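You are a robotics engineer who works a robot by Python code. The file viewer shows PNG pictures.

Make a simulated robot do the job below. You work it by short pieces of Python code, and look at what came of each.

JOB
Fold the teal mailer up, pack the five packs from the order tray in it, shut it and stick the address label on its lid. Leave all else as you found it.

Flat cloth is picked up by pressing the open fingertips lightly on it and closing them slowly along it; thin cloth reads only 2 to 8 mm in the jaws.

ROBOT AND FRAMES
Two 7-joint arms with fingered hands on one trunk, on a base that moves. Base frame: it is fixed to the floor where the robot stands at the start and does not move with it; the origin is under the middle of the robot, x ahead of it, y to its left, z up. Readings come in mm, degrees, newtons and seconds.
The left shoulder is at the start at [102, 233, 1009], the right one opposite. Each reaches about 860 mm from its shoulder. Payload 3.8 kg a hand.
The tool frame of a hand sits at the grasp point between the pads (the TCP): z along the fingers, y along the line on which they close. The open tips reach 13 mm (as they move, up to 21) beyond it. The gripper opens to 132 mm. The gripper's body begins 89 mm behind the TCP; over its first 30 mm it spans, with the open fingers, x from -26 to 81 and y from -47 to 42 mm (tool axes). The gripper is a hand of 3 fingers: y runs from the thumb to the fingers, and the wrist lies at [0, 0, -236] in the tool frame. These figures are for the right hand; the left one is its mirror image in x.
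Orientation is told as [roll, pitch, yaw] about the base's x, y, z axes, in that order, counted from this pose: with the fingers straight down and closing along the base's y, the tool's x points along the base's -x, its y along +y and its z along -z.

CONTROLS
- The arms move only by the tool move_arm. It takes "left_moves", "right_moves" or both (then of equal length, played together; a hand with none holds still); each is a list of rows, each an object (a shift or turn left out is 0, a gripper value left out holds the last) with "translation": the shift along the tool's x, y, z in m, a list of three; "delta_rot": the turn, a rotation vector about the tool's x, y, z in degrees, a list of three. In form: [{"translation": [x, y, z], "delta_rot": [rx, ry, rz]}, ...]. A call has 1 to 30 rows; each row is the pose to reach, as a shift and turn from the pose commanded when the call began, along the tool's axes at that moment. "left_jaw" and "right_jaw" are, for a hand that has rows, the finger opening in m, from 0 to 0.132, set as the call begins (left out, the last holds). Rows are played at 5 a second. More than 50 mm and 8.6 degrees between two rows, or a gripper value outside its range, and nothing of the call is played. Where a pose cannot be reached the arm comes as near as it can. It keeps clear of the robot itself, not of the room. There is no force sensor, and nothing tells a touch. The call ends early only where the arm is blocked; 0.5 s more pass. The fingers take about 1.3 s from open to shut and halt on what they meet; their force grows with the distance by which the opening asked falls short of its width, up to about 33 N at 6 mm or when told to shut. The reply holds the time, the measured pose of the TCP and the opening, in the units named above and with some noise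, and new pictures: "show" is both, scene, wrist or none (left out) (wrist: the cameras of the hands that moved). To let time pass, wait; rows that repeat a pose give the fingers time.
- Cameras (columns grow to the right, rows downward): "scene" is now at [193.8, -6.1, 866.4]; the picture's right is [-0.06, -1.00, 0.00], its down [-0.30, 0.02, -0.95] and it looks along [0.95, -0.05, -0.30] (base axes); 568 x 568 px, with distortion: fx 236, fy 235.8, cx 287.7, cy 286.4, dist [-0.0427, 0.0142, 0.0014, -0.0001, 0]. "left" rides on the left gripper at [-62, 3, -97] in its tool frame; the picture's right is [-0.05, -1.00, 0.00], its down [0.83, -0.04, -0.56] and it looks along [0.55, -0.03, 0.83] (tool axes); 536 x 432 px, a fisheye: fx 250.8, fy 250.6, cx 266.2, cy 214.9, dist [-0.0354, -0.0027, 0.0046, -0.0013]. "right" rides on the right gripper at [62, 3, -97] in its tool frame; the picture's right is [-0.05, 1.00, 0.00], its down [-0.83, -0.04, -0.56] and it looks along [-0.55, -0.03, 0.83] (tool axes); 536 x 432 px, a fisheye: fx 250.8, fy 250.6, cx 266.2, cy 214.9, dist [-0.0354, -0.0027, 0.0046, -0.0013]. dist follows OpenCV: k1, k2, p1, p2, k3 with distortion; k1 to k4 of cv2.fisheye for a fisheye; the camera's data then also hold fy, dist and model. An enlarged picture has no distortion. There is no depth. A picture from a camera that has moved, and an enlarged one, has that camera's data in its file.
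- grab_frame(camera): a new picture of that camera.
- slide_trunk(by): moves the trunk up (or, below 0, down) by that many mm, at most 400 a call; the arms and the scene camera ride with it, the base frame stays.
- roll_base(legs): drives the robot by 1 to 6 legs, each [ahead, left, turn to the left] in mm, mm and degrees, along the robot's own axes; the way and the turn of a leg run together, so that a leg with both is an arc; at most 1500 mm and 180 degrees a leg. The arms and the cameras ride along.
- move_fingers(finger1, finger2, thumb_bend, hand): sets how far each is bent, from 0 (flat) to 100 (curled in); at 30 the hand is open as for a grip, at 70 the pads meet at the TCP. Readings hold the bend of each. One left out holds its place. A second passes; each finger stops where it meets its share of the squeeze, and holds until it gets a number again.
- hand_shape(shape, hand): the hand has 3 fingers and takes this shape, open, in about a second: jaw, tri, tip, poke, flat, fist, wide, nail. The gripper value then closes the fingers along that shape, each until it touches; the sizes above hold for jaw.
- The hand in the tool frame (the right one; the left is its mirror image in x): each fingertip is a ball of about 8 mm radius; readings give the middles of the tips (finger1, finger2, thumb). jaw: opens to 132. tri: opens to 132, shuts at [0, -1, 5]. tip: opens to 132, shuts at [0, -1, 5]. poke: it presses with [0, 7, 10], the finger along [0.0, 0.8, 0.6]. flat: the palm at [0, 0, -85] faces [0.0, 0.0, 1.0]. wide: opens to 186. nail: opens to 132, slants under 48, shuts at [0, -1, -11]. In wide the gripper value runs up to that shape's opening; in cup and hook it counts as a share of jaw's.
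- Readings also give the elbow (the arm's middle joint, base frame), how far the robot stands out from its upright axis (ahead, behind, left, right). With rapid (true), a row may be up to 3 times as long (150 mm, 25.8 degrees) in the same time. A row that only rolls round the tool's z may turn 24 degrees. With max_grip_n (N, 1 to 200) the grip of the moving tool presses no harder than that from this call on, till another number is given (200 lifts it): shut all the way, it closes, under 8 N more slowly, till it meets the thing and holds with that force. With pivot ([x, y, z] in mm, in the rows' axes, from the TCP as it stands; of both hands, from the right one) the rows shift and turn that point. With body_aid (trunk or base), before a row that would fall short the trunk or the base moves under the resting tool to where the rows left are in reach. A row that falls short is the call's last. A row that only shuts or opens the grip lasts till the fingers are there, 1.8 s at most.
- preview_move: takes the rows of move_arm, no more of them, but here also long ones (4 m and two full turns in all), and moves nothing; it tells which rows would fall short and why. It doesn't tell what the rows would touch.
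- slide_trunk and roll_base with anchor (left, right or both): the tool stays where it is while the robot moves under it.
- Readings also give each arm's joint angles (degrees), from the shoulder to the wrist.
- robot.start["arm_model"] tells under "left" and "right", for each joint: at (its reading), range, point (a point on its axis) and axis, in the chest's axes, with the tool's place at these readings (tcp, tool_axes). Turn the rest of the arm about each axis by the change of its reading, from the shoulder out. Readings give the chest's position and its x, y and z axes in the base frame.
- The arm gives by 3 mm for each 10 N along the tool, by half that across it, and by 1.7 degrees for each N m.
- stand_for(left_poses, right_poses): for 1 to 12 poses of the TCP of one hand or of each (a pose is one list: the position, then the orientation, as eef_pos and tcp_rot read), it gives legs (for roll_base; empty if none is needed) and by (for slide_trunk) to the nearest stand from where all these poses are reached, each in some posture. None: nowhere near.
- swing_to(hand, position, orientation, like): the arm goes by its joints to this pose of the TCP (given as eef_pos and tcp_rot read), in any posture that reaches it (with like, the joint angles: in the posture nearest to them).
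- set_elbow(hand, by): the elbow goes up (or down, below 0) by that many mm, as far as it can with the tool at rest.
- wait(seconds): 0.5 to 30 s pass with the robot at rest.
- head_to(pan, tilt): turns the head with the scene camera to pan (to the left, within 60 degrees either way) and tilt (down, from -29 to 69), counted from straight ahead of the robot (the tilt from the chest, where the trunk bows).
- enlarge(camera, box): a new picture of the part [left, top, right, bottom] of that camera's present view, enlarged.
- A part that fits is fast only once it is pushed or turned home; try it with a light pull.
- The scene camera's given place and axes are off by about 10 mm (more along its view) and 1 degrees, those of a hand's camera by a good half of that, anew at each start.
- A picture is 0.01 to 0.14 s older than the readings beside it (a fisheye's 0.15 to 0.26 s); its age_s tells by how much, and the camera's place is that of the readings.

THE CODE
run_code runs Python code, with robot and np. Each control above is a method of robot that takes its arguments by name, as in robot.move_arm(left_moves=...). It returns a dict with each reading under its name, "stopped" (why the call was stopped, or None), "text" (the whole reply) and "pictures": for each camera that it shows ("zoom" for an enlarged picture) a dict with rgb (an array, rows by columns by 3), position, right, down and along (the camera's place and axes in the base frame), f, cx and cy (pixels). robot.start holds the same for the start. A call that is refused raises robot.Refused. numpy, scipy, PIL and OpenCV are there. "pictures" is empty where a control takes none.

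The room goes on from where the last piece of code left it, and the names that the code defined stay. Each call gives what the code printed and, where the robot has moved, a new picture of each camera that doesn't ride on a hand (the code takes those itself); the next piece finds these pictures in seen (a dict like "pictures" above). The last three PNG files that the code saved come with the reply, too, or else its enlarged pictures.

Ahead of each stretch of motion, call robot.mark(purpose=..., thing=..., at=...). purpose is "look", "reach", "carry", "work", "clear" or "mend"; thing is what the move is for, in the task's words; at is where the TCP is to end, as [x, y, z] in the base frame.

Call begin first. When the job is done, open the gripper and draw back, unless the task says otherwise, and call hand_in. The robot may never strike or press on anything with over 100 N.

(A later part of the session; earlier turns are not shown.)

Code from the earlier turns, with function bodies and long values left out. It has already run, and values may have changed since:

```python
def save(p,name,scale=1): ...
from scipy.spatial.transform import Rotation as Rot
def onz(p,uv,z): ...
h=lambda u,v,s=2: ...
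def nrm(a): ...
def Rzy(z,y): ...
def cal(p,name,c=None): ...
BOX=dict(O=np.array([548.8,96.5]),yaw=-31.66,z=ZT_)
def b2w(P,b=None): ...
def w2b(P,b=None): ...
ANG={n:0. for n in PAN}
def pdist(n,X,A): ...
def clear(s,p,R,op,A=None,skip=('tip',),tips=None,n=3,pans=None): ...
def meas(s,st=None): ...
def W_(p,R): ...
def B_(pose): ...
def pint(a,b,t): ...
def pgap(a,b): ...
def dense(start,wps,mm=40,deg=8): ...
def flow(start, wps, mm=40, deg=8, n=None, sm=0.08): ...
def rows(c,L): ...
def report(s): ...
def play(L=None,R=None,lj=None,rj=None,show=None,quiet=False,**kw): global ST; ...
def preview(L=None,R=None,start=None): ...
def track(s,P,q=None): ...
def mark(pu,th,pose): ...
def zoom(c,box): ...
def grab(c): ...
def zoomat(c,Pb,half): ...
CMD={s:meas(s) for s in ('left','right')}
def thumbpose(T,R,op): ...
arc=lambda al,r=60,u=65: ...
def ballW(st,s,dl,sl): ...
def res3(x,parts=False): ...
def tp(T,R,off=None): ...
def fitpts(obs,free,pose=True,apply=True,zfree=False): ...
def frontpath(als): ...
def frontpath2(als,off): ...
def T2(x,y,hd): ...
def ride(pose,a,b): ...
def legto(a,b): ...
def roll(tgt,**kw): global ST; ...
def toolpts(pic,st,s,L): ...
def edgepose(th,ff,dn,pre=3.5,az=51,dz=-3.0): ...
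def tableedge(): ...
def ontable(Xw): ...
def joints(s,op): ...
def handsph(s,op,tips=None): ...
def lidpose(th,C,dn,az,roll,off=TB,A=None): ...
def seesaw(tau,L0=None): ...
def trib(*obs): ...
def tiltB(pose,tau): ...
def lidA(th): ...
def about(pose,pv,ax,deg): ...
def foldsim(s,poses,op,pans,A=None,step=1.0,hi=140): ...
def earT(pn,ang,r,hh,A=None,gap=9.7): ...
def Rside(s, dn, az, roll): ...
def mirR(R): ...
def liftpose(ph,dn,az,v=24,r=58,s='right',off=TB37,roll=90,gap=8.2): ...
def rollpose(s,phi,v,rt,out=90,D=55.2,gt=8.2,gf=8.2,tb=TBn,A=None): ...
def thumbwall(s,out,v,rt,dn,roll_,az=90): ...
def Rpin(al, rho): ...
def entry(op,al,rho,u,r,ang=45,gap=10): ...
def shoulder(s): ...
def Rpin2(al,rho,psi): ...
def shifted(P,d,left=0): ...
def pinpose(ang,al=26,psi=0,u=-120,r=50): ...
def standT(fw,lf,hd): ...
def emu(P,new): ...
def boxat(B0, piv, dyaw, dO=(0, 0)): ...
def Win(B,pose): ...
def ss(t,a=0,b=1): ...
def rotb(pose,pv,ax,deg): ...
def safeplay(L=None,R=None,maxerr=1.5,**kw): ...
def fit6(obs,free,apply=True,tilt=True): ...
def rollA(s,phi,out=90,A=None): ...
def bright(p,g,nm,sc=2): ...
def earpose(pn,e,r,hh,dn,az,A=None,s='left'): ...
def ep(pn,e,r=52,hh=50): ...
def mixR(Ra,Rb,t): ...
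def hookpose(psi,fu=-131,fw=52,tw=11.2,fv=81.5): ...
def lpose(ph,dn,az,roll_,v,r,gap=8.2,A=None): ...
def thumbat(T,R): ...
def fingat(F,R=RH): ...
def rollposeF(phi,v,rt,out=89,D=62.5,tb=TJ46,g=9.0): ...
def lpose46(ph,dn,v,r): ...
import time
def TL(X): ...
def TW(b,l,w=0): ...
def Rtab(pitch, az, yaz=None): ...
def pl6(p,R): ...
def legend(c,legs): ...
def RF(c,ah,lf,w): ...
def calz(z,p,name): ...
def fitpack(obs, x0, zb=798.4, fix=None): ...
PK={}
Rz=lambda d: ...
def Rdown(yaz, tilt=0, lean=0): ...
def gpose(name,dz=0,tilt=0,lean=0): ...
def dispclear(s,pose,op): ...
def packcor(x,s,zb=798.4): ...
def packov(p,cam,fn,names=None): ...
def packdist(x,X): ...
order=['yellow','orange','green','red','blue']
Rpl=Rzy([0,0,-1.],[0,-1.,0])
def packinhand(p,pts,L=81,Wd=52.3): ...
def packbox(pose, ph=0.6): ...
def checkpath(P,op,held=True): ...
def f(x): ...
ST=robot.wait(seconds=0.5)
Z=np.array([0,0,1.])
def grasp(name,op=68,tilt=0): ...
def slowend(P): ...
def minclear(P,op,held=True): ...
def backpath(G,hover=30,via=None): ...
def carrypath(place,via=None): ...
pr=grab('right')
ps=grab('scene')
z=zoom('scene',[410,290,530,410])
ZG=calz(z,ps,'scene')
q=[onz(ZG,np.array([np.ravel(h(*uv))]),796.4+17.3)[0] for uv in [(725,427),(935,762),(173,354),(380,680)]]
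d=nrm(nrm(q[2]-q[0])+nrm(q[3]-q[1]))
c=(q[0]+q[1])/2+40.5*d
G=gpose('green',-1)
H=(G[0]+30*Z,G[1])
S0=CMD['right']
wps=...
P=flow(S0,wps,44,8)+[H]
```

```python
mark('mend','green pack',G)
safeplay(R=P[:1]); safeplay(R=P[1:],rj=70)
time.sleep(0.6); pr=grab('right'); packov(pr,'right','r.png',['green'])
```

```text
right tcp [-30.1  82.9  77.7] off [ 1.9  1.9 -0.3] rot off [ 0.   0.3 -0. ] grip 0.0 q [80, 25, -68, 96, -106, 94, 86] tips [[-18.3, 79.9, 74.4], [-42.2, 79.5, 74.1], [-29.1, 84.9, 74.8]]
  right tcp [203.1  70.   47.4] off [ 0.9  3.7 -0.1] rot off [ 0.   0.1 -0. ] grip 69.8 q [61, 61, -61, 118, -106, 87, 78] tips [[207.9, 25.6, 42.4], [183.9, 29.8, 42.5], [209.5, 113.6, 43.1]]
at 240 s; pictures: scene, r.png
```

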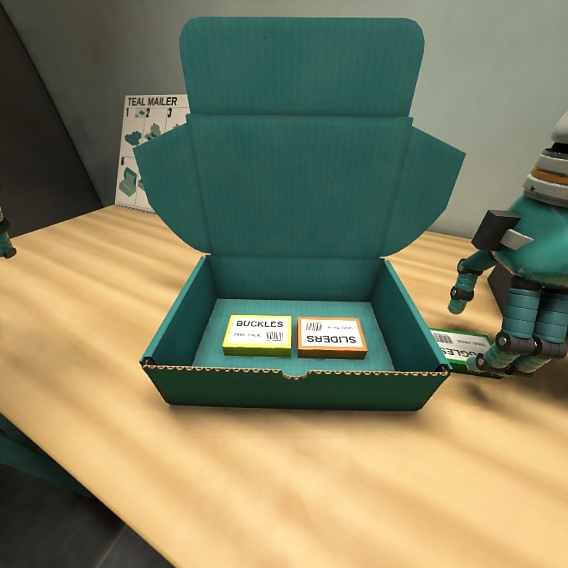

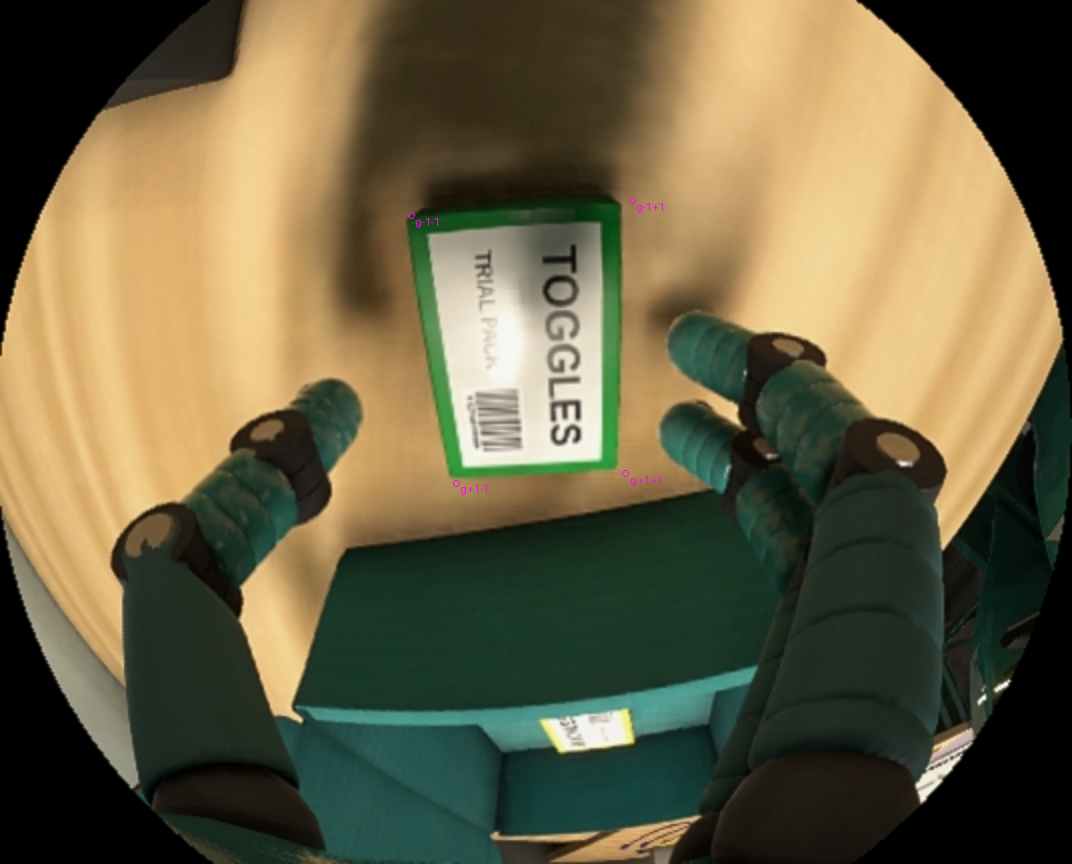

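```python
def grasp2(name,x,op=68,press=2.0):
    # x: pack's top centre and turn in the tool frame (from packinhand)
    S0=CMD['right']; M=meas('right'); top=M[0]+M[1]@x[:3]
    yv=M[1]@Rot.from_rotvec(np.radians(x[3:])).as_matrix()[:,1]
    Rg=Rzy([0,0,-1.],yv); Rg=Rg@Rot.from_euler('x',LEAN,degrees=True).as_matrix()
    off=M[0]-S0[0]
    G=(top-np.array([off[0],off[1],0])*0.7-press*Z,Rg); print('top z',top[2].round(1))
    safeplay(R=[(np.r_[G[0][:2]*0.9+S0[0][:2]*0.1,G[0][2]+19],mixR(S0[1],G[1],0.9)),(G[0]+6*Z,Rg),G],rj=op)
    dz=ST['right_eef_pos'][2]-G[0][2]
    if dz>7: print('NOT DOWN',dz); return False
    play(R=[CMD['right']],rj=0,max_grip_n=15); return True
Rt=Rpl@Rot.from_euler('x',0.7,degrees=True).as_matrix(); LEAN=0.7 if (Rt@np.array([0,-1,0]))[2]<0 else -0.7; print(LEAN)
x=packinhand(pr,[((-1,-1),(406,214)),((-1,1),(622,203)),((1,-1),(451,477)),((1,1),(617,467))])
grasp2('green',x)
time.sleep(0.6); pr=grab('right'); save(pr,'r.png',2); print(ST['right_fingertips'])
```

```text
-0.7
top centre in tool [-0.6  1.7 31.5  0.4  0.7  0.3] res px 0.9 top z 812.3
top z 812.3
  right tcp [202.   68.8  16.9] off [0.5 3.1 3. ] rot off [ 0.1 -0.  -0.2] grip 68.5 q [60, 60, -64, 116, -109, 84, 78] tips [[206.5, 24.3, 12.4], [183.8, 29.7, 12.3], [208.4, 111.3, 11.8]]
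  right tcp [201.9  69.3  16.9] off [0.4 3.6 3. ] rot off [ 0.2  0.1 -0.2] grip 63.1 q [60, 60, -64, 116, -109, 84, 78] tips [[207.2, 27.0, 12.3], [183.4, 32.6, 12.7], [209.1, 109.6, 12.2]]
[[12.2, 40.8, 4.9], [-12.2, 39.3, 4.6], [0.4, -40.9, 4.3]]
at 242 s; pictures: scene, r.png
```

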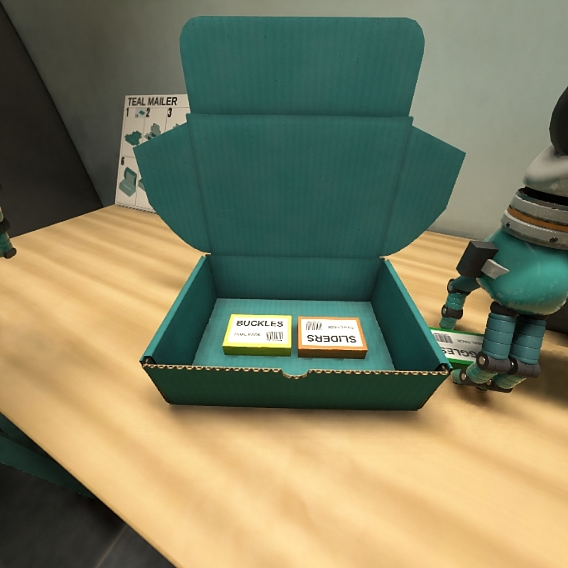

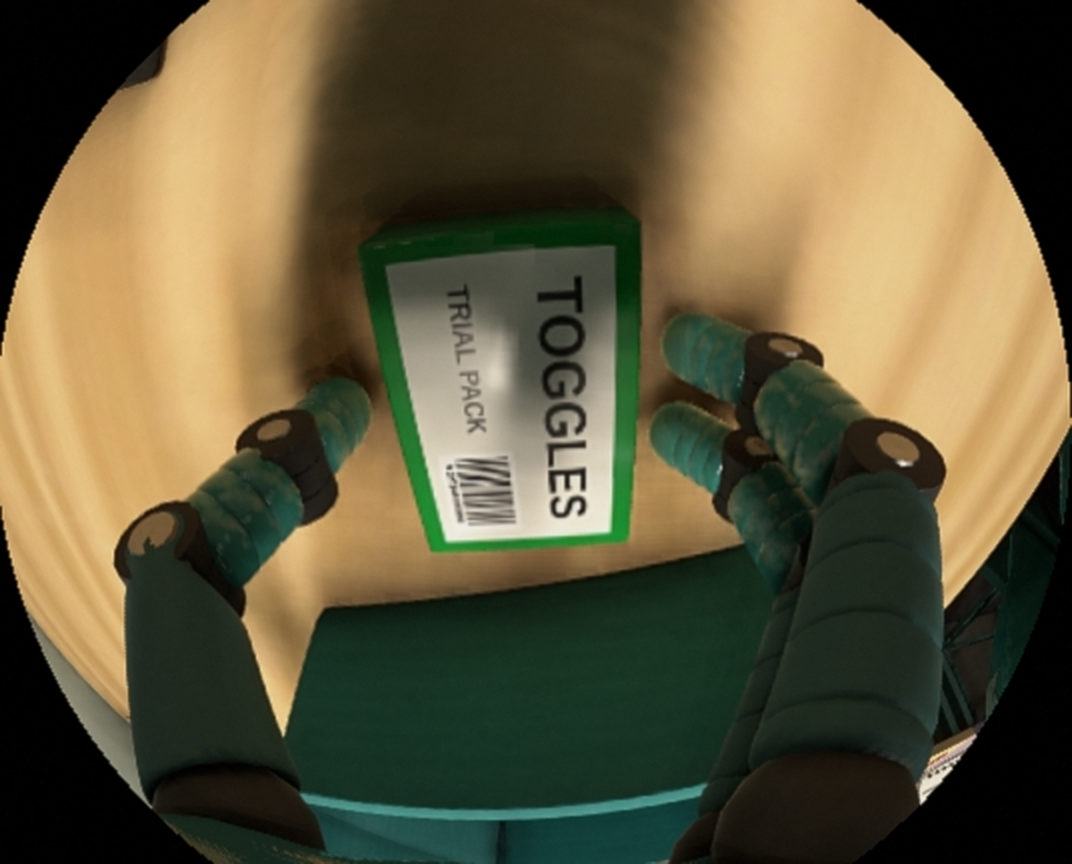

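```python
S0=CMD['right']; U=(S0[0]+1.5*Z,S0[1])
play(R=[U,U,U],rj=0,max_grip_n=20)
time.sleep(0.5); pr=grab('right'); save(pr,'r.png',2); print(ST['right_fingertips'])
```

```text
right tcp [202.6  68.5  18.8] off [1.1 2.7 3.4] rot off [ 0.2 -0.  -0.1] grip 52.3 q [59, 60, -64, 116, -109, 84, 78] tips [[210.2, 36.3, 14.1], [185.5, 40.8, 14.0], [209.2, 107.1, 14.4]]
[[12.8, 30.5, 5.0], [-12.3, 30.1, 5.1], [0.2, -39.2, 4.1]]
at 243 s; pictures: scene, r.png
```

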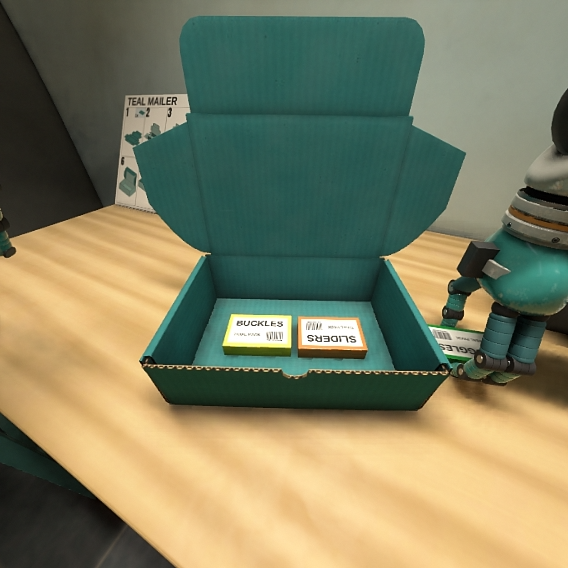

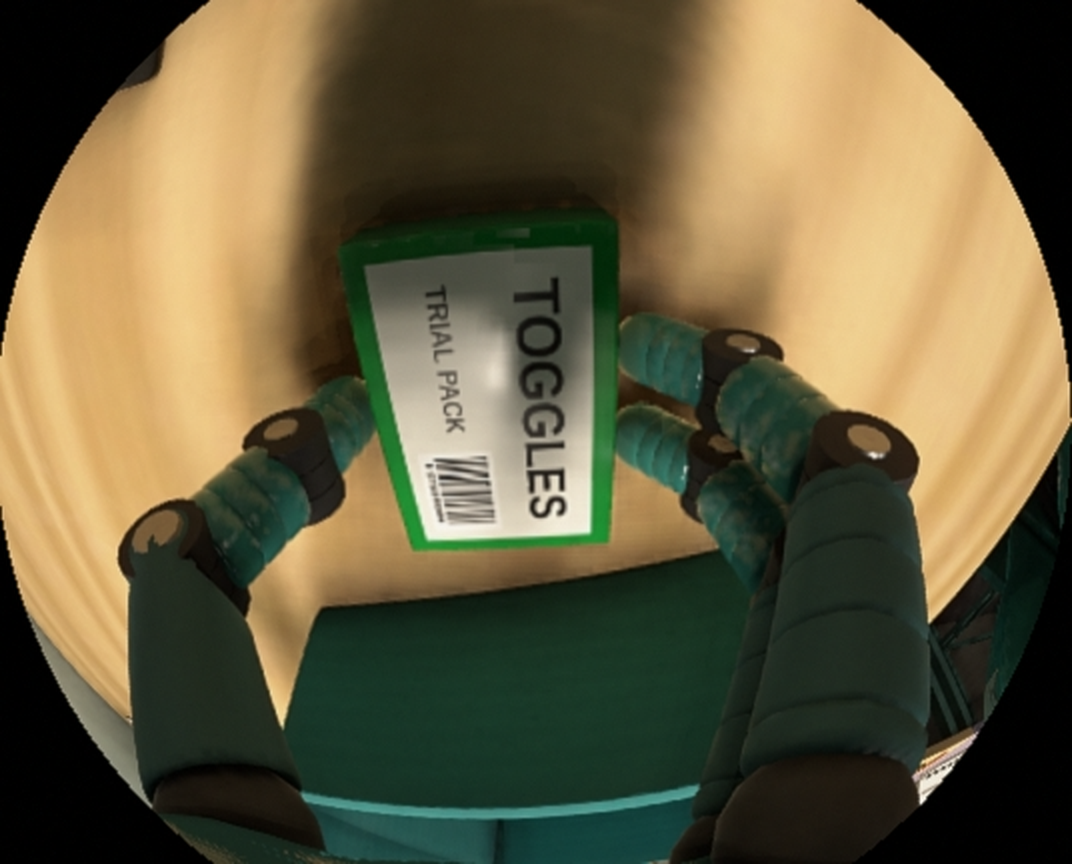

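```python
ST=robot.wait(seconds=0.8); report('right')
pr=grab('right'); save(pr,'r.png',2); print(ST['right_fingertips'])
```

```text
right tcp [201.8  69.1  18.1] off [0.3 3.4 2.7] rot off [ 0.1 -0.1 -0.2] grip 46.9 q [59, 60, -64, 116, -109, 84, 78] tips [[209.4, 41.7, 13.5], [185.0, 45.2, 13.5], [208.2, 105.2, 13.2]]
[[12.0, 25.8, 4.9], [-12.6, 26.3, 4.9], [0.3, -36.7, 4.5]]
at 244 s; pictures: scene, r.png
```

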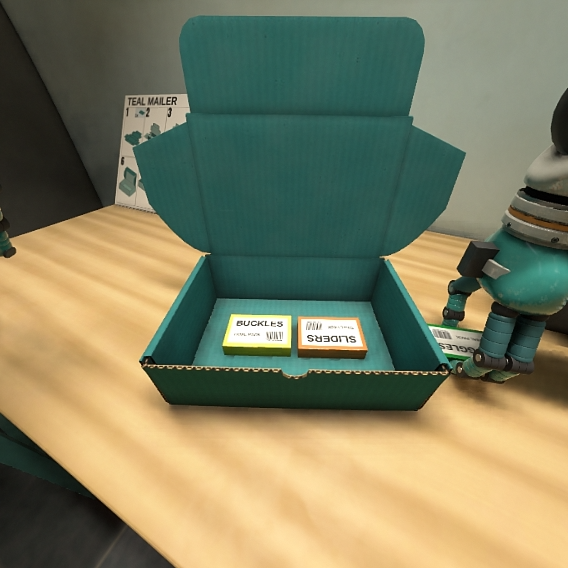

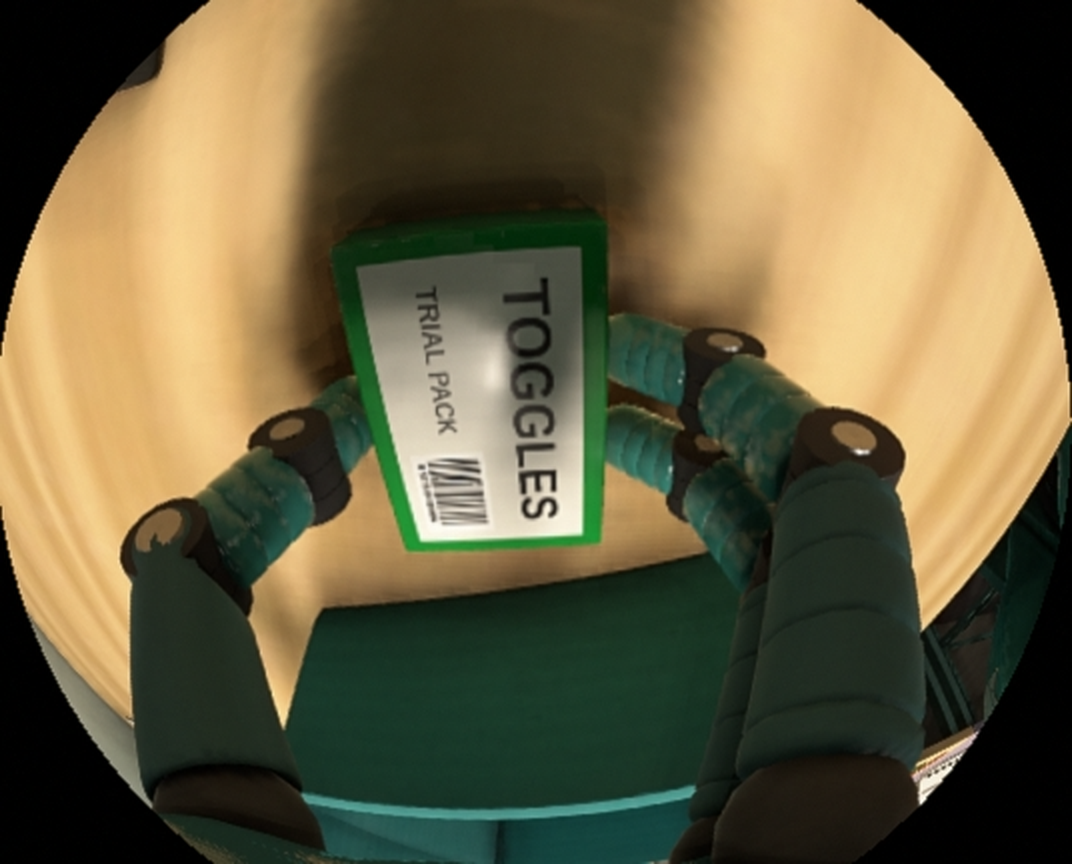

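```python
x=packinhand(pr,[((-1,-1),(331,246)),((-1,1),(608,222)),((1,-1),(407,551)),((1,1),(602,543))])
S0=CMD['right']; T=W_(np.array([-43.5-x[0],81.3+x[1],38.6]),Rpl); tb=B_(T)[0]
wps=[(S0[0]+70*Z,S0[1]),(b2w(np.array([185,68,122.])),mixR(S0[1],T[1],0.3)),(b2w(np.array([100,72,126.])),T[1]),(b2w(tb+np.array([18,0,75.])),T[1]),(T[0]+40*Z,T[1]),(T[0]+8*Z,T[1])]
P=flow(S0,wps,40,8)+[T]; P=[pint(S0,P[0],0.3)]+slowend(P); a,b,c=minclear(P,50); assert c[1][0]>12
mark('carry','green pack',T)
safeplay(R=P)
time.sleep(0.3); pr=grab('right'); save(pr,'r.png',2)
```

```text
top centre in tool [-0.2 -7.2  0.8  0.7 -0.6  0.4] res px 0.4 top z 813.6
hand-mailer (21.0, 'front', 'f1m') hand-dispenser (61.8, 'cam') pack (48, (23, 'topR'))
  right tcp [-40.9  77.4  39.1] off [2.3 3.3 0.5] rot off [ 0.2 -0.1 -0.3] grip 46.1 q [78, 22, -71, 94, -110, 90, 86] tips [[-29.1, 51.5, 34.1], [-53.7, 51.2, 34.1], [-40.4, 114.1, 34.7]]
at 247 s; pictures: scene, r.png
```

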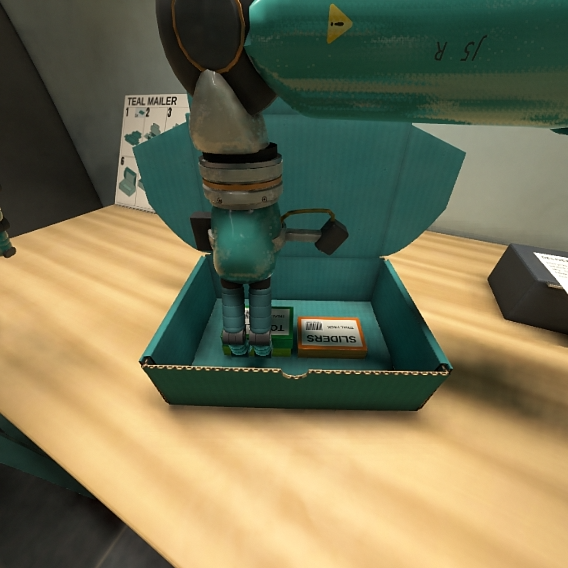

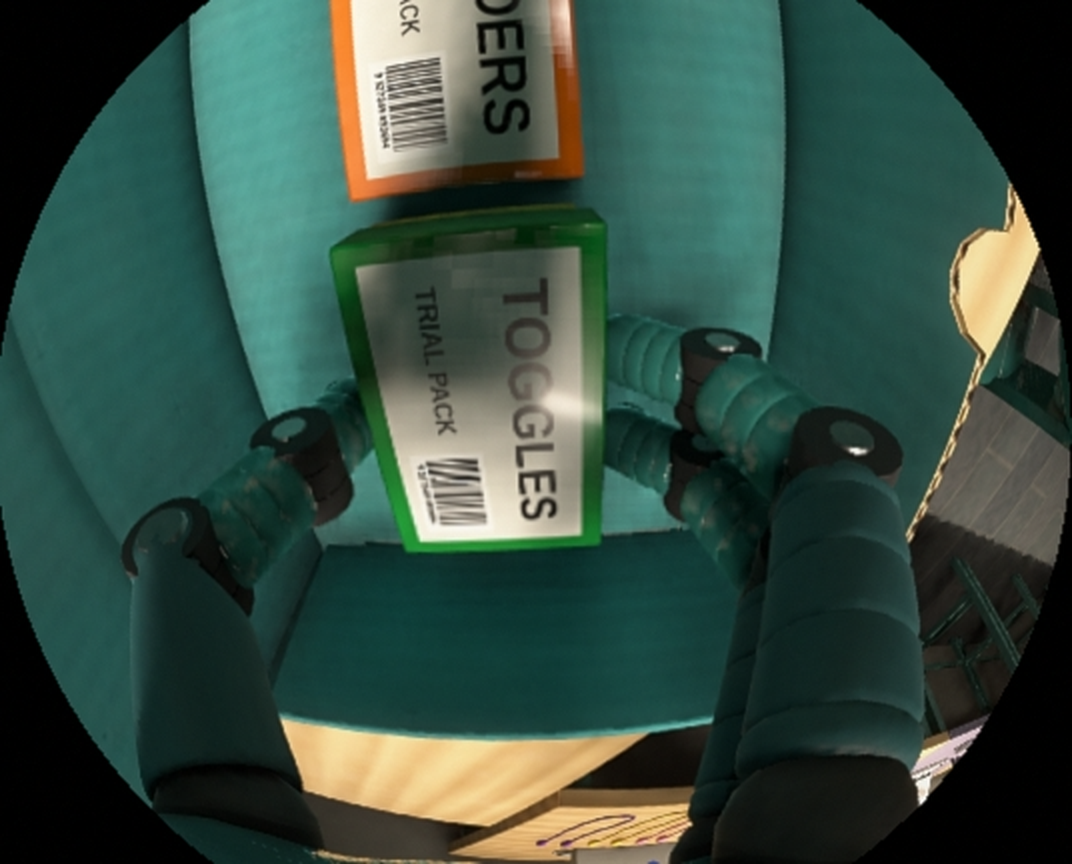

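```python
PK['red'][:2]+=np.array([-3.0,3.0])
G=gpose('red'); P=backpath(G,via=TW(365,-280,118)); minclear(P,76,False); print(len(P),track('right',P)); print(clear('right',*B_(CMD['right']),76,ANG))
mark('clear','green pack',CMD['right'])
play(R=[CMD['right']],rj=75)
mark('reach','red pack',G)
safeplay(R=P)
print(TL(ST['right_elbow']))
time.sleep(0.6); pr=grab('right'); packov(pr,'right','r.png',order[3:])
```

```text
hand-mailer (23.4, 'front', 'f2d') hand-dispenser (27.3, 'thtip') pack None
17 (array([ 60., 103., -87.,  89., -72.,  55., -42.]), np.float64(0.0), np.float64(20.1))
[(14.5, 'front', 'f1m'), (26.6, 'back', 'thm'), (26.8, 'lid', 'thm')]
  right tcp [-41.   77.2  39.4] off [2.2 3.1 0.8] rot off [ 0.2 -0.  -0.3] grip 75.1 q [78, 22, -71, 94, -109, 90, 86] tips [[-29.5, 31.6, 34.5], [-53.6, 32.4, 33.8], [-40.9, 124.5, 35.3]]
  right tcp [603.4  29.9  50.1] off [0.6 2.6 1.6] rot off [ 0.1 -0.1 -0.3] grip 75.0 q [40, 102, -62, 88, -75, 59, -41] tips [[640.5, 1.0, 45.4], [621.0, -13.2, 44.7], [574.5, 67.3, 45.8]]
[ 146.2 -439. ]
at 252 s; pictures: scene, r.png
```

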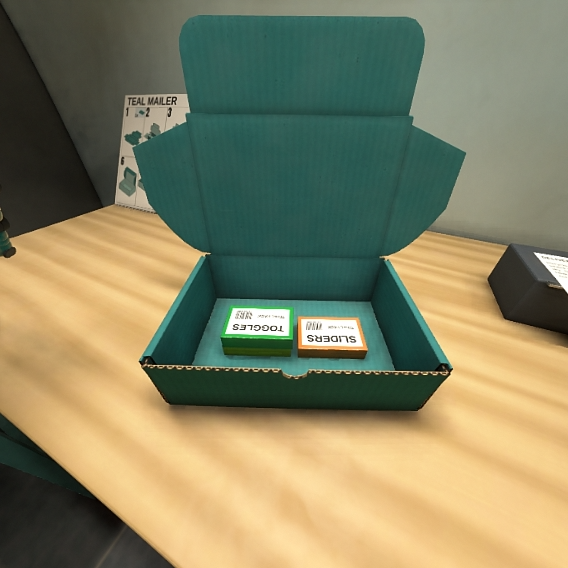

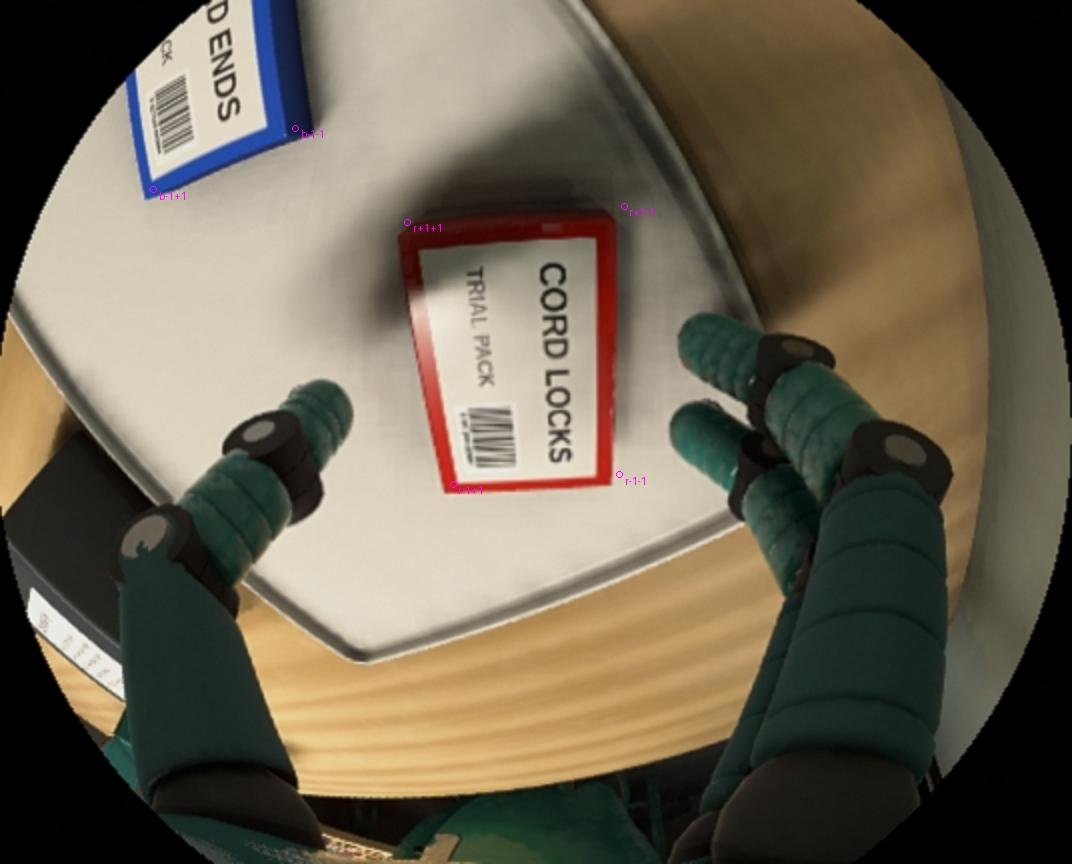

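```python
x=packinhand(pr,[((-1,-1),(398,236)),((-1,1),(616,219)),((1,-1),(444,492)),((1,1),(611,484))])
C=cal(pr,'right'); M=meas('right')
rim=np.array([((onz(C,np.array([np.ravel(h(*uv))]),808)[0]-M[0])@M[1])-x[:3] for uv in [(650,105),(715,215),(757,300)]]); print(rim.round(1))
def firm():
    global ST
    for i in range(4):
        if ST['right_grip_width']<48.0: break
        ST=robot.wait(seconds=0.5); report('right')
    print(ST['right_fingertips'])
def grasp2(name,x,op=64,press=0.8,tilt=0):
    S0=CMD['right']; M=meas('right'); top=M[0]+M[1]@x[:3]
    yv=M[1]@Rot.from_rotvec(np.radians(x[3:])).as_matrix()[:,1]
    Rg=Rzy([0,0,-1.],yv)@Rot.from_euler('yx',[tilt,LEAN],degrees=True).as_matrix()
    off=M[0]-S0[0]
    G=(top-np.array([off[0],off[1],0])*0.7-(press+max(0,off[2])*0.5)*Z,Rg)
    mark('reach',name+' pack',G)
    safeplay(R=[(np.r_[G[0][:2]*0.9+S0[0][:2]*0.1,G[0][2]+19],mixR(S0[1],G[1],0.9)),(G[0]+6*Z,Rg),G],rj=op)
    dz=ST['right_eef_pos'][2]-top[2]; print('TCP over pack top',round(dz,1))
    if dz>4: print('NOT DOWN',dz); return False
    play(R=[CMD['right']],rj=0,max_grip_n=18); firm(); return True
if np.interp(20,rim[::-1,0],rim[::-1,1])>54:
    grasp2('red',x,63)
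    time.sleep(0.3); pr=grab('right'); save(pr,'r.png',2)
```

```text
top centre in tool [-4.3 -0.9 28.5  0.3  0.7  0.1] res px 0.5 top z 818.0
[[69.9 37.5 10.1]
 [40.5 55.1 10.1]
 [16.  70.1 10. ]]
  right tcp [599.1  29.4  20.8] off [-0.   3.2  0.8] rot off [-0.1 -0.1 -0.1] grip 62.6 q [39, 99, -63, 87, -77, 57, -39] tips [[632.8, 5.9, 16.8], [613.0, -8.5, 16.0], [574.7, 60.6, 16.4]]
TCP over pack top -0.8
  right tcp [598.8  29.7  20.8] off [-0.3  3.4  0.8] rot off [ 0.  -0.  -0.3] grip 47.1 q [39, 99, -63, 87, -77, 57, -39] tips [[627.7, 11.8, 16.3], [607.2, -2.2, 15.3], [579.6, 55.4, 15.8]]
[[12.3, 31.6, 4.9], [-12.5, 30.4, 5.9], [0.2, -32.1, 4.6]]
at 255 s; pictures: scene, r.png
```

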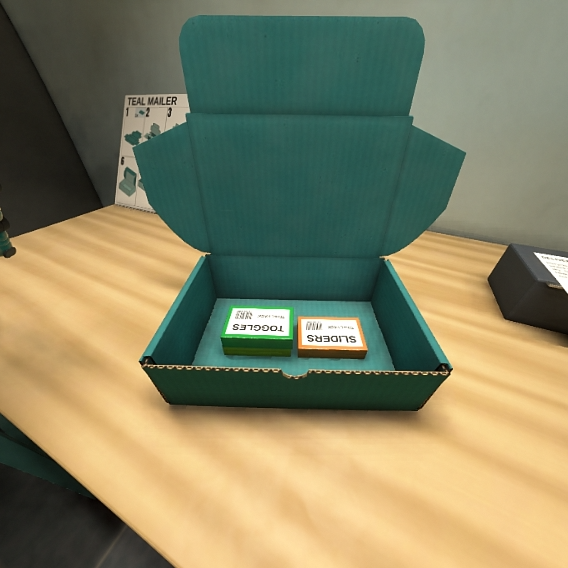

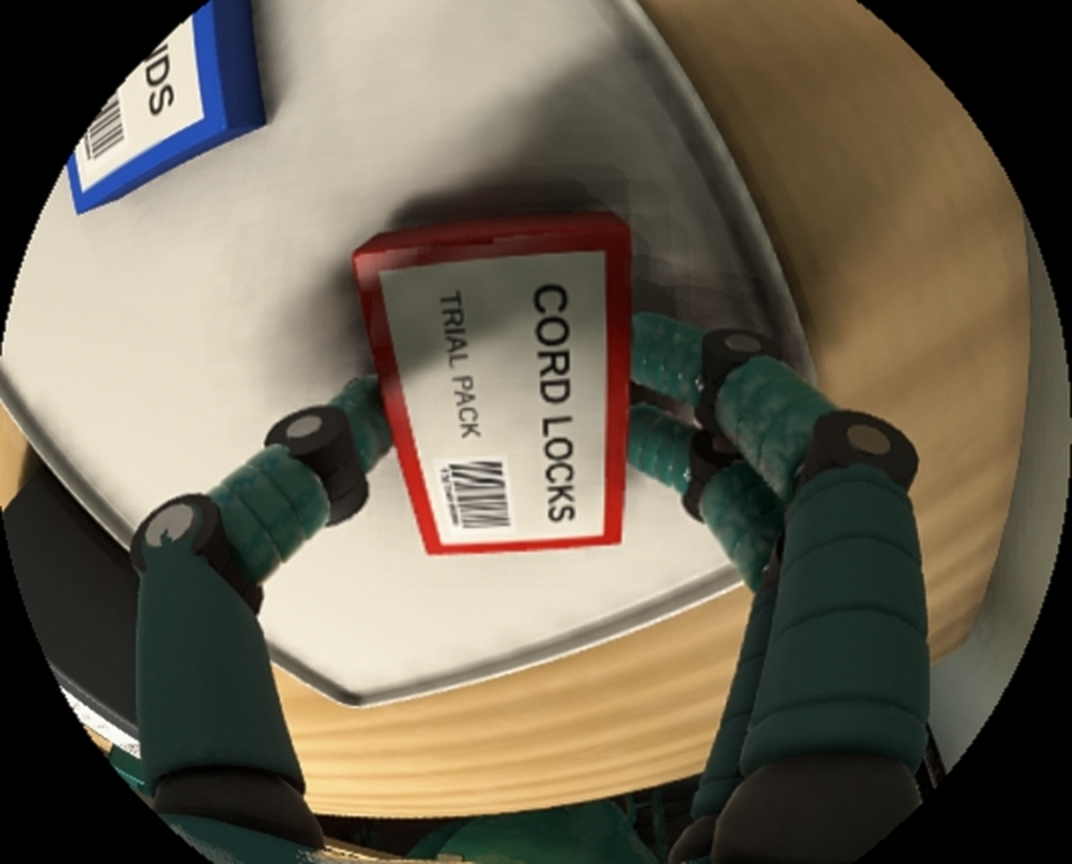

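```python
x=packinhand(pr,[((-1,-1),(353,254)),((-1,1),(631,228)),((1,-1),(427,554)),((1,1),(621,544))])
P=carrypath((45-x[0]-0.5,81.2+x[1],38.4),via=TW(360,-290,128)); a,b,c=minclear(P,50); assert c[0]>17 and c[1][0]>12
mark('carry','red pack',P[-1])
safeplay(R=P)
time.sleep(0.3); pr=grab('right'); save(pr,'r.png',2)
```

```text
top centre in tool [-1.3 -2.5 -0.8  0.4 -0.2 -0.6] res px 0.2 top z 817.9
hand-mailer (25.5, 'front', 'f1m') hand-dispenser (36.3, 'thtip') pack (33, (22, 'topR'))
  right tcp [47.2 81.3 39.5] off [1.4 2.6 1.1] rot off [ 0.2 -0.1 -0. ] grip 46.9 q [72, 36, -68, 105, -110, 91, 82] tips [[59.4, 49.7, 34.5], [34.7, 50.9, 33.5], [47.4, 113.4, 35.0]]
at 259 s; pictures: scene, r.png
```

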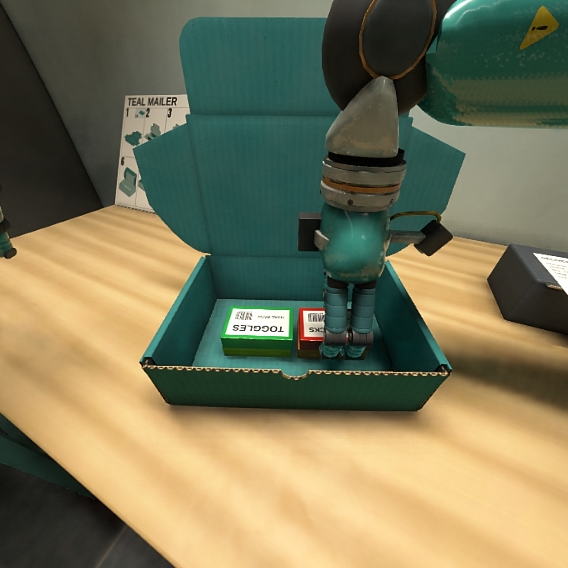

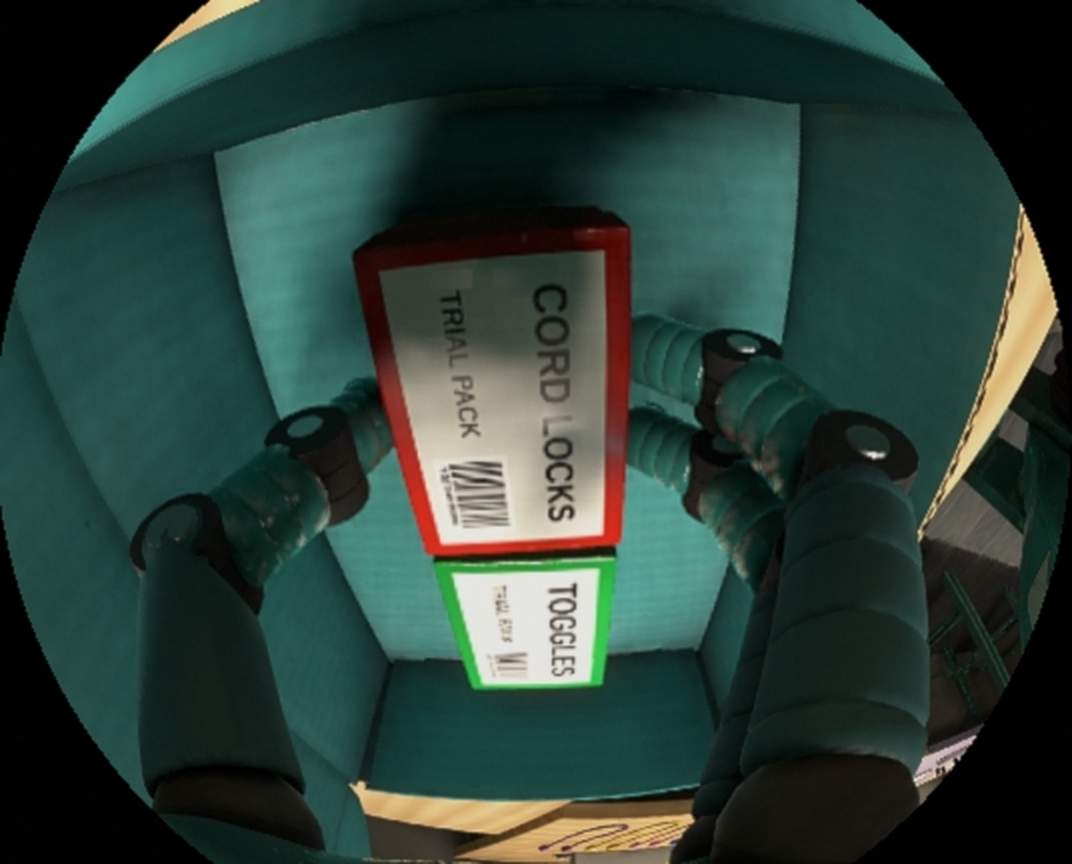

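```python
PK['blue'][:2]+=np.array([-3.5,1.5])
G=gpose('blue'); P=backpath(G,via=TW(440,-270,120)); minclear(P,68,False); print(len(P),track('right',P))
Pchk=P+[gpose('blue',1)]
preview(None,Pchk)
```

```text
hand-mailer (27.1, 'lid', 'thm') hand-dispenser (28.3, 'thtip') pack None
16 (array([ 66.,  77., -80.,  45., -71.,  71., -61.]), np.float64(0.0), np.float64(21.3))
every row is in reach
right fingertips at the last pose, as now bent (base frame): [[769.0, -702.0, 811.0], [752.0, -685.0, 811.0], [806.0, -650.0, 812.0]]
at 259 s; pictures: scene
```

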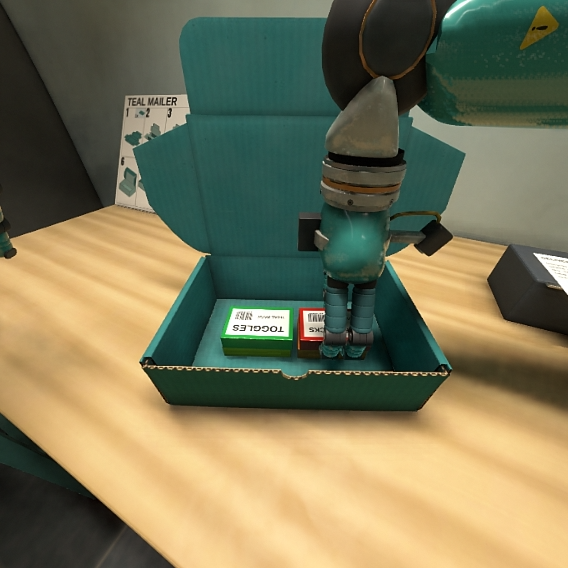

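```python
mark('clear','red pack',CMD['right'])
play(R=[CMD['right']],rj=68)
mark('reach','blue pack',G)
safeplay(R=P)
print(TL(ST['right_elbow']))
time.sleep(0.6); pr=grab('right'); packov(pr,'right','r.png',order[4:])
```

```text
right tcp [47.3 81.  39.4] off [1.6 2.3 1. ] rot off [ 0.1 -0.1 -0. ] grip 66.3 q [72, 36, -68, 105, -110, 91, 82] tips [[58.9, 40.3, 34.7], [35.5, 39.3, 34.1], [47.7, 123.3, 35.4]]
  right tcp [638.2 155.1  49. ] off [-1.3  0.2  0.5] rot off [-0.1  0.1  0. ] grip 66.6 q [56, 74, -54, 44, -88, 79, -60] tips [[673.5, 131.8, 44.4], [656.4, 115.5, 44.5], [610.6, 187.8, 45.1]]
[ 233.5 -350.6]
at 264 s; pictures: scene, r.png
```

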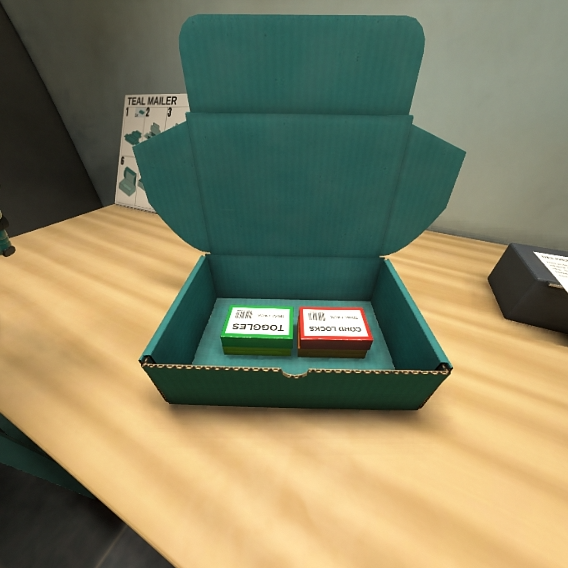

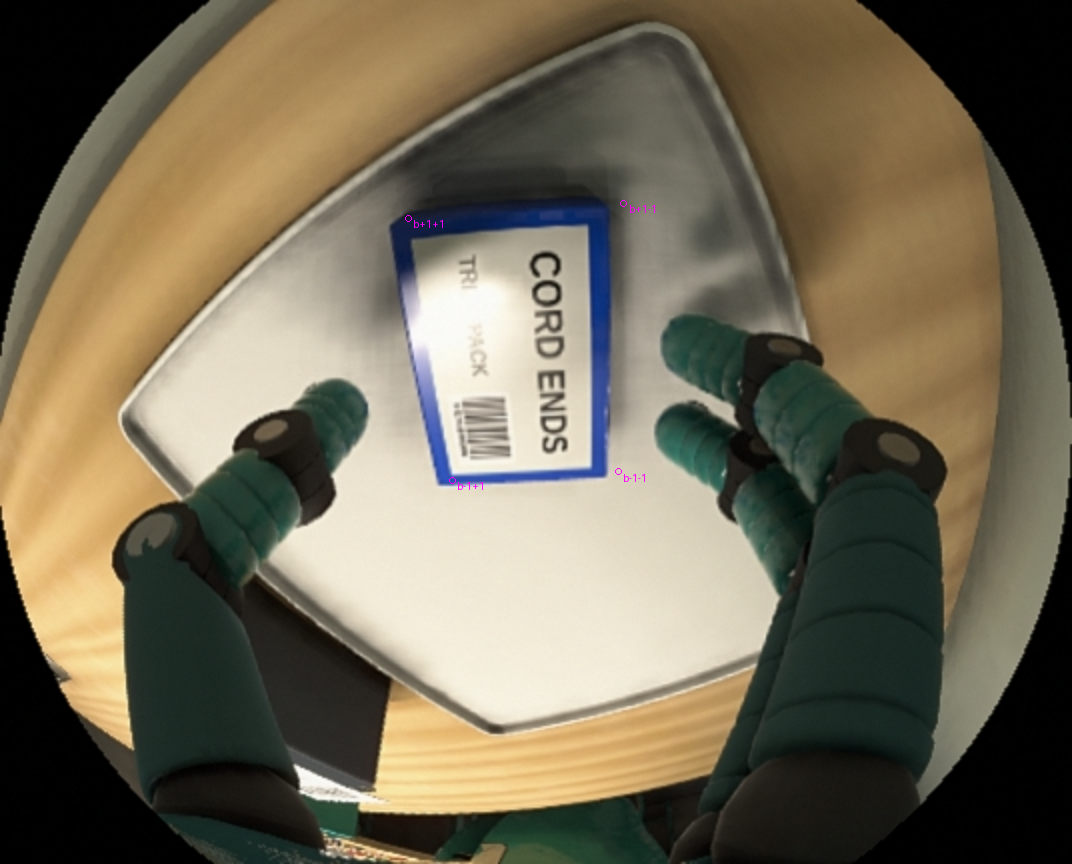

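```python
x=packinhand(pr,[((-1,-1),(389,226)),((-1,1),(610,208)),((1,-1),(439,485)),((1,1),(606,477))])
grasp2('blue',x,64,press=1.2)
time.sleep(0.3); pr=grab('right'); save(pr,'r.png',2)
```

```text
top centre in tool [-0.3 -3.1 28.4  0.1  1.6  0.1] res px 0.2 top z 817.0
  right tcp [637.2 159.2  21.7] off [0.5 2.2 2.5] rot off [ 0.1 -0.   0.1] grip 63.7 q [56, 71, -55, 40, -89, 76, -61] tips [[672.3, 136.2, 16.6], [654.8, 121.0, 17.0], [610.9, 190.5, 17.0]]
TCP over pack top 1.1
  right tcp [635.3 159.8  21.5] off [-1.4  2.7  2.3] rot off [0.2 0.1 0.2] grip 53.6 q [56, 71, -54, 40, -88, 76, -61] tips [[666.4, 142.0, 17.3], [648.4, 126.1, 16.5], [611.8, 187.1, 16.5]]
  right tcp [635.4 159.7  21.9] off [-1.3  2.6  2.7] rot off [ 0.3 -0.   0.2] grip 48.6 q [56, 71, -54, 40, -88, 76, -61] tips [[664.7, 143.8, 17.0], [647.1, 127.9, 17.1], [611.8, 185.5, 17.1]]
  right tcp [635.4 159.8  21.3] off [-1.3  2.7  2.1] rot off [ 0.2 -0.1  0.2] grip 47.3 q [56, 71, -54, 40, -89, 76, -61] tips [[664.2, 144.6, 16.4], [645.7, 128.7, 17.3], [614.8, 184.4, 16.1]]
[[11.9, 30.2, 5.3], [-12.5, 30.2, 4.3], [0.4, -32.2, 4.9]]
at 267 s; pictures: scene, r.png
```

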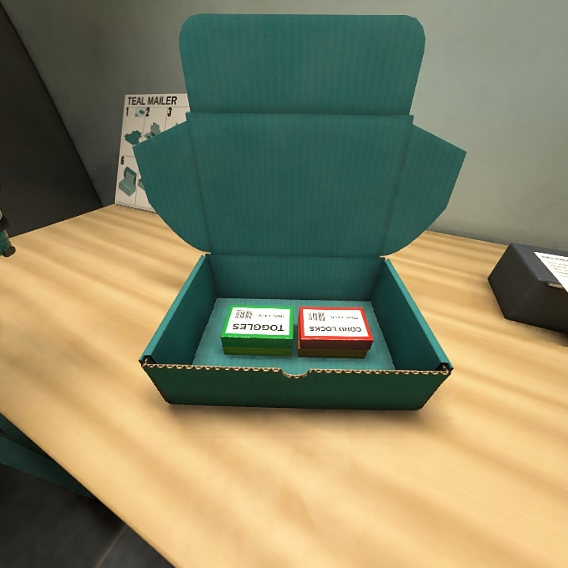

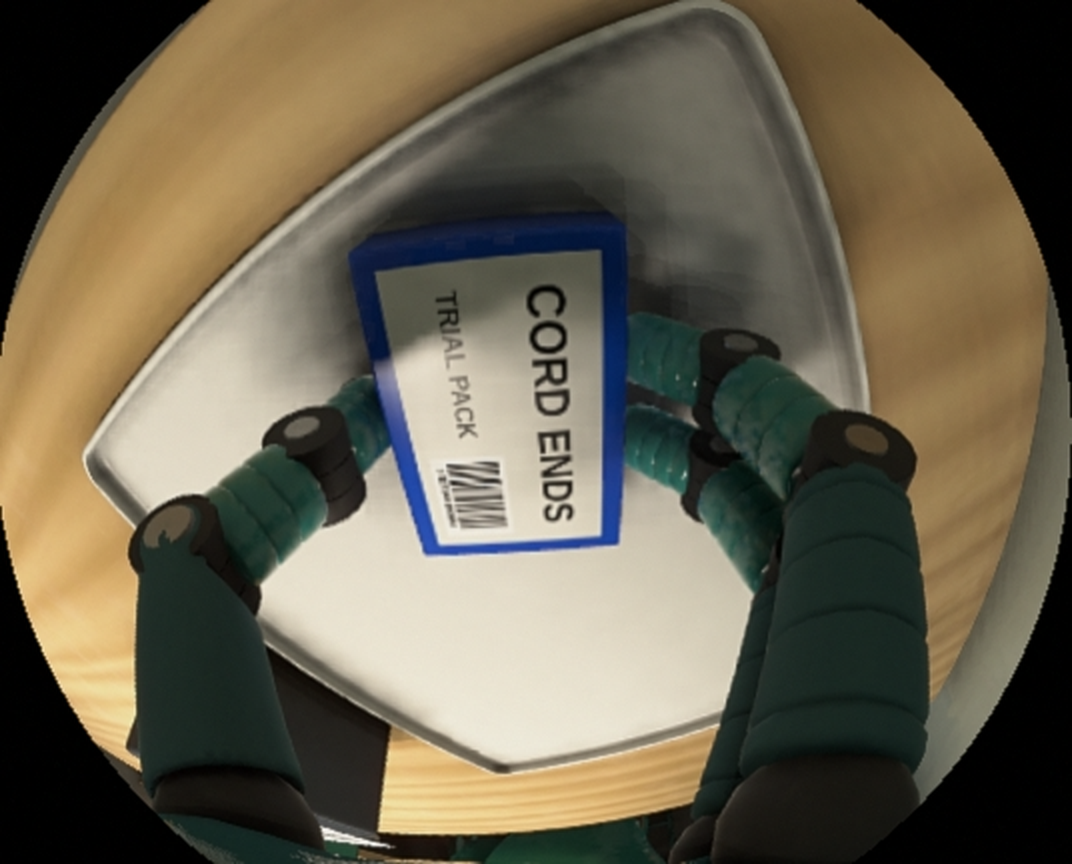

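```python
x=packinhand(pr,[((-1,-1),(349,254)),((-1,1),(627,227)),((1,-1),(424,555)),((1,1),(618,544))])
P=carrypath((2-x[0]-1.5,81.2+x[1],55.0),via=TW(440,-275,132)); a,b,c=minclear(P,50); assert c[0]>17 and c[1][0]>12
mark('carry','blue pack',P[-1])
safeplay(R=P)
time.sleep(0.3); pr=grab('right'); save(pr,'r.png',2)
```

```text
top centre in tool [-2.4 -1.3  0.3  0.9 -0.4 -0.3] res px 0.2 top z 817.4
hand-mailer (26.9, 'table', 'thd') hand-dispenser (38.0, 'thtip') pack (34, (31, 'topR'))
  right tcp [ 4.1 84.  55.6] off [1.2 4.1 0.6] rot off [-0.2 -0.4  0.1] grip 0.0 q [76, 29, -69, 100, -108, 92, 84] tips [[16.1, 81.4, 52.1], [-7.7, 81.1, 51.5], [4.8, 86.2, 53.4]]
at 272 s; pictures: scene, r.png
```

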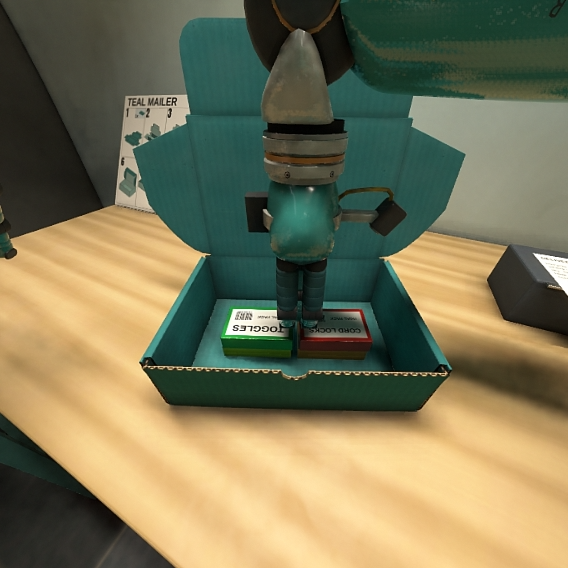

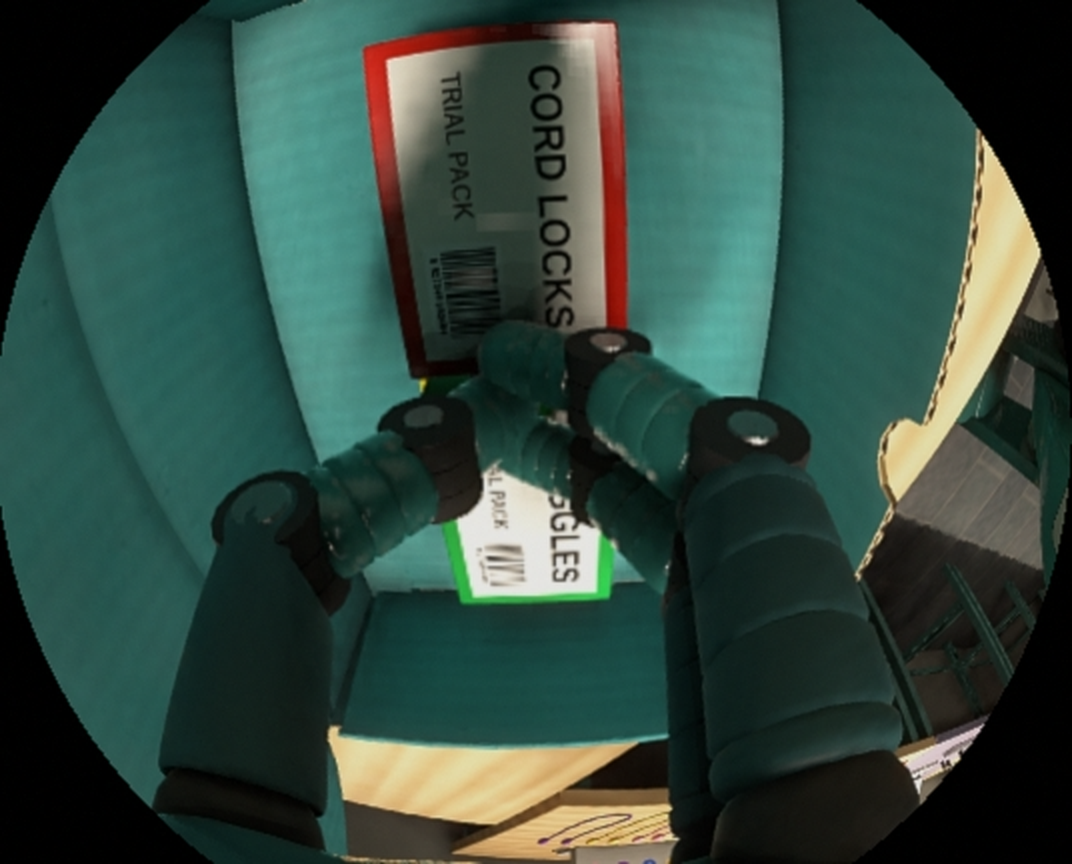

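```python
mark('look','blue pack',CMD['right'])
ST=robot.head_to(pan=-55,tilt=30)
time.sleep(0.4); ps=grab('scene'); save(ps,'s.png',2)
```

```text
at 273 s; pictures: scene, s.png
```

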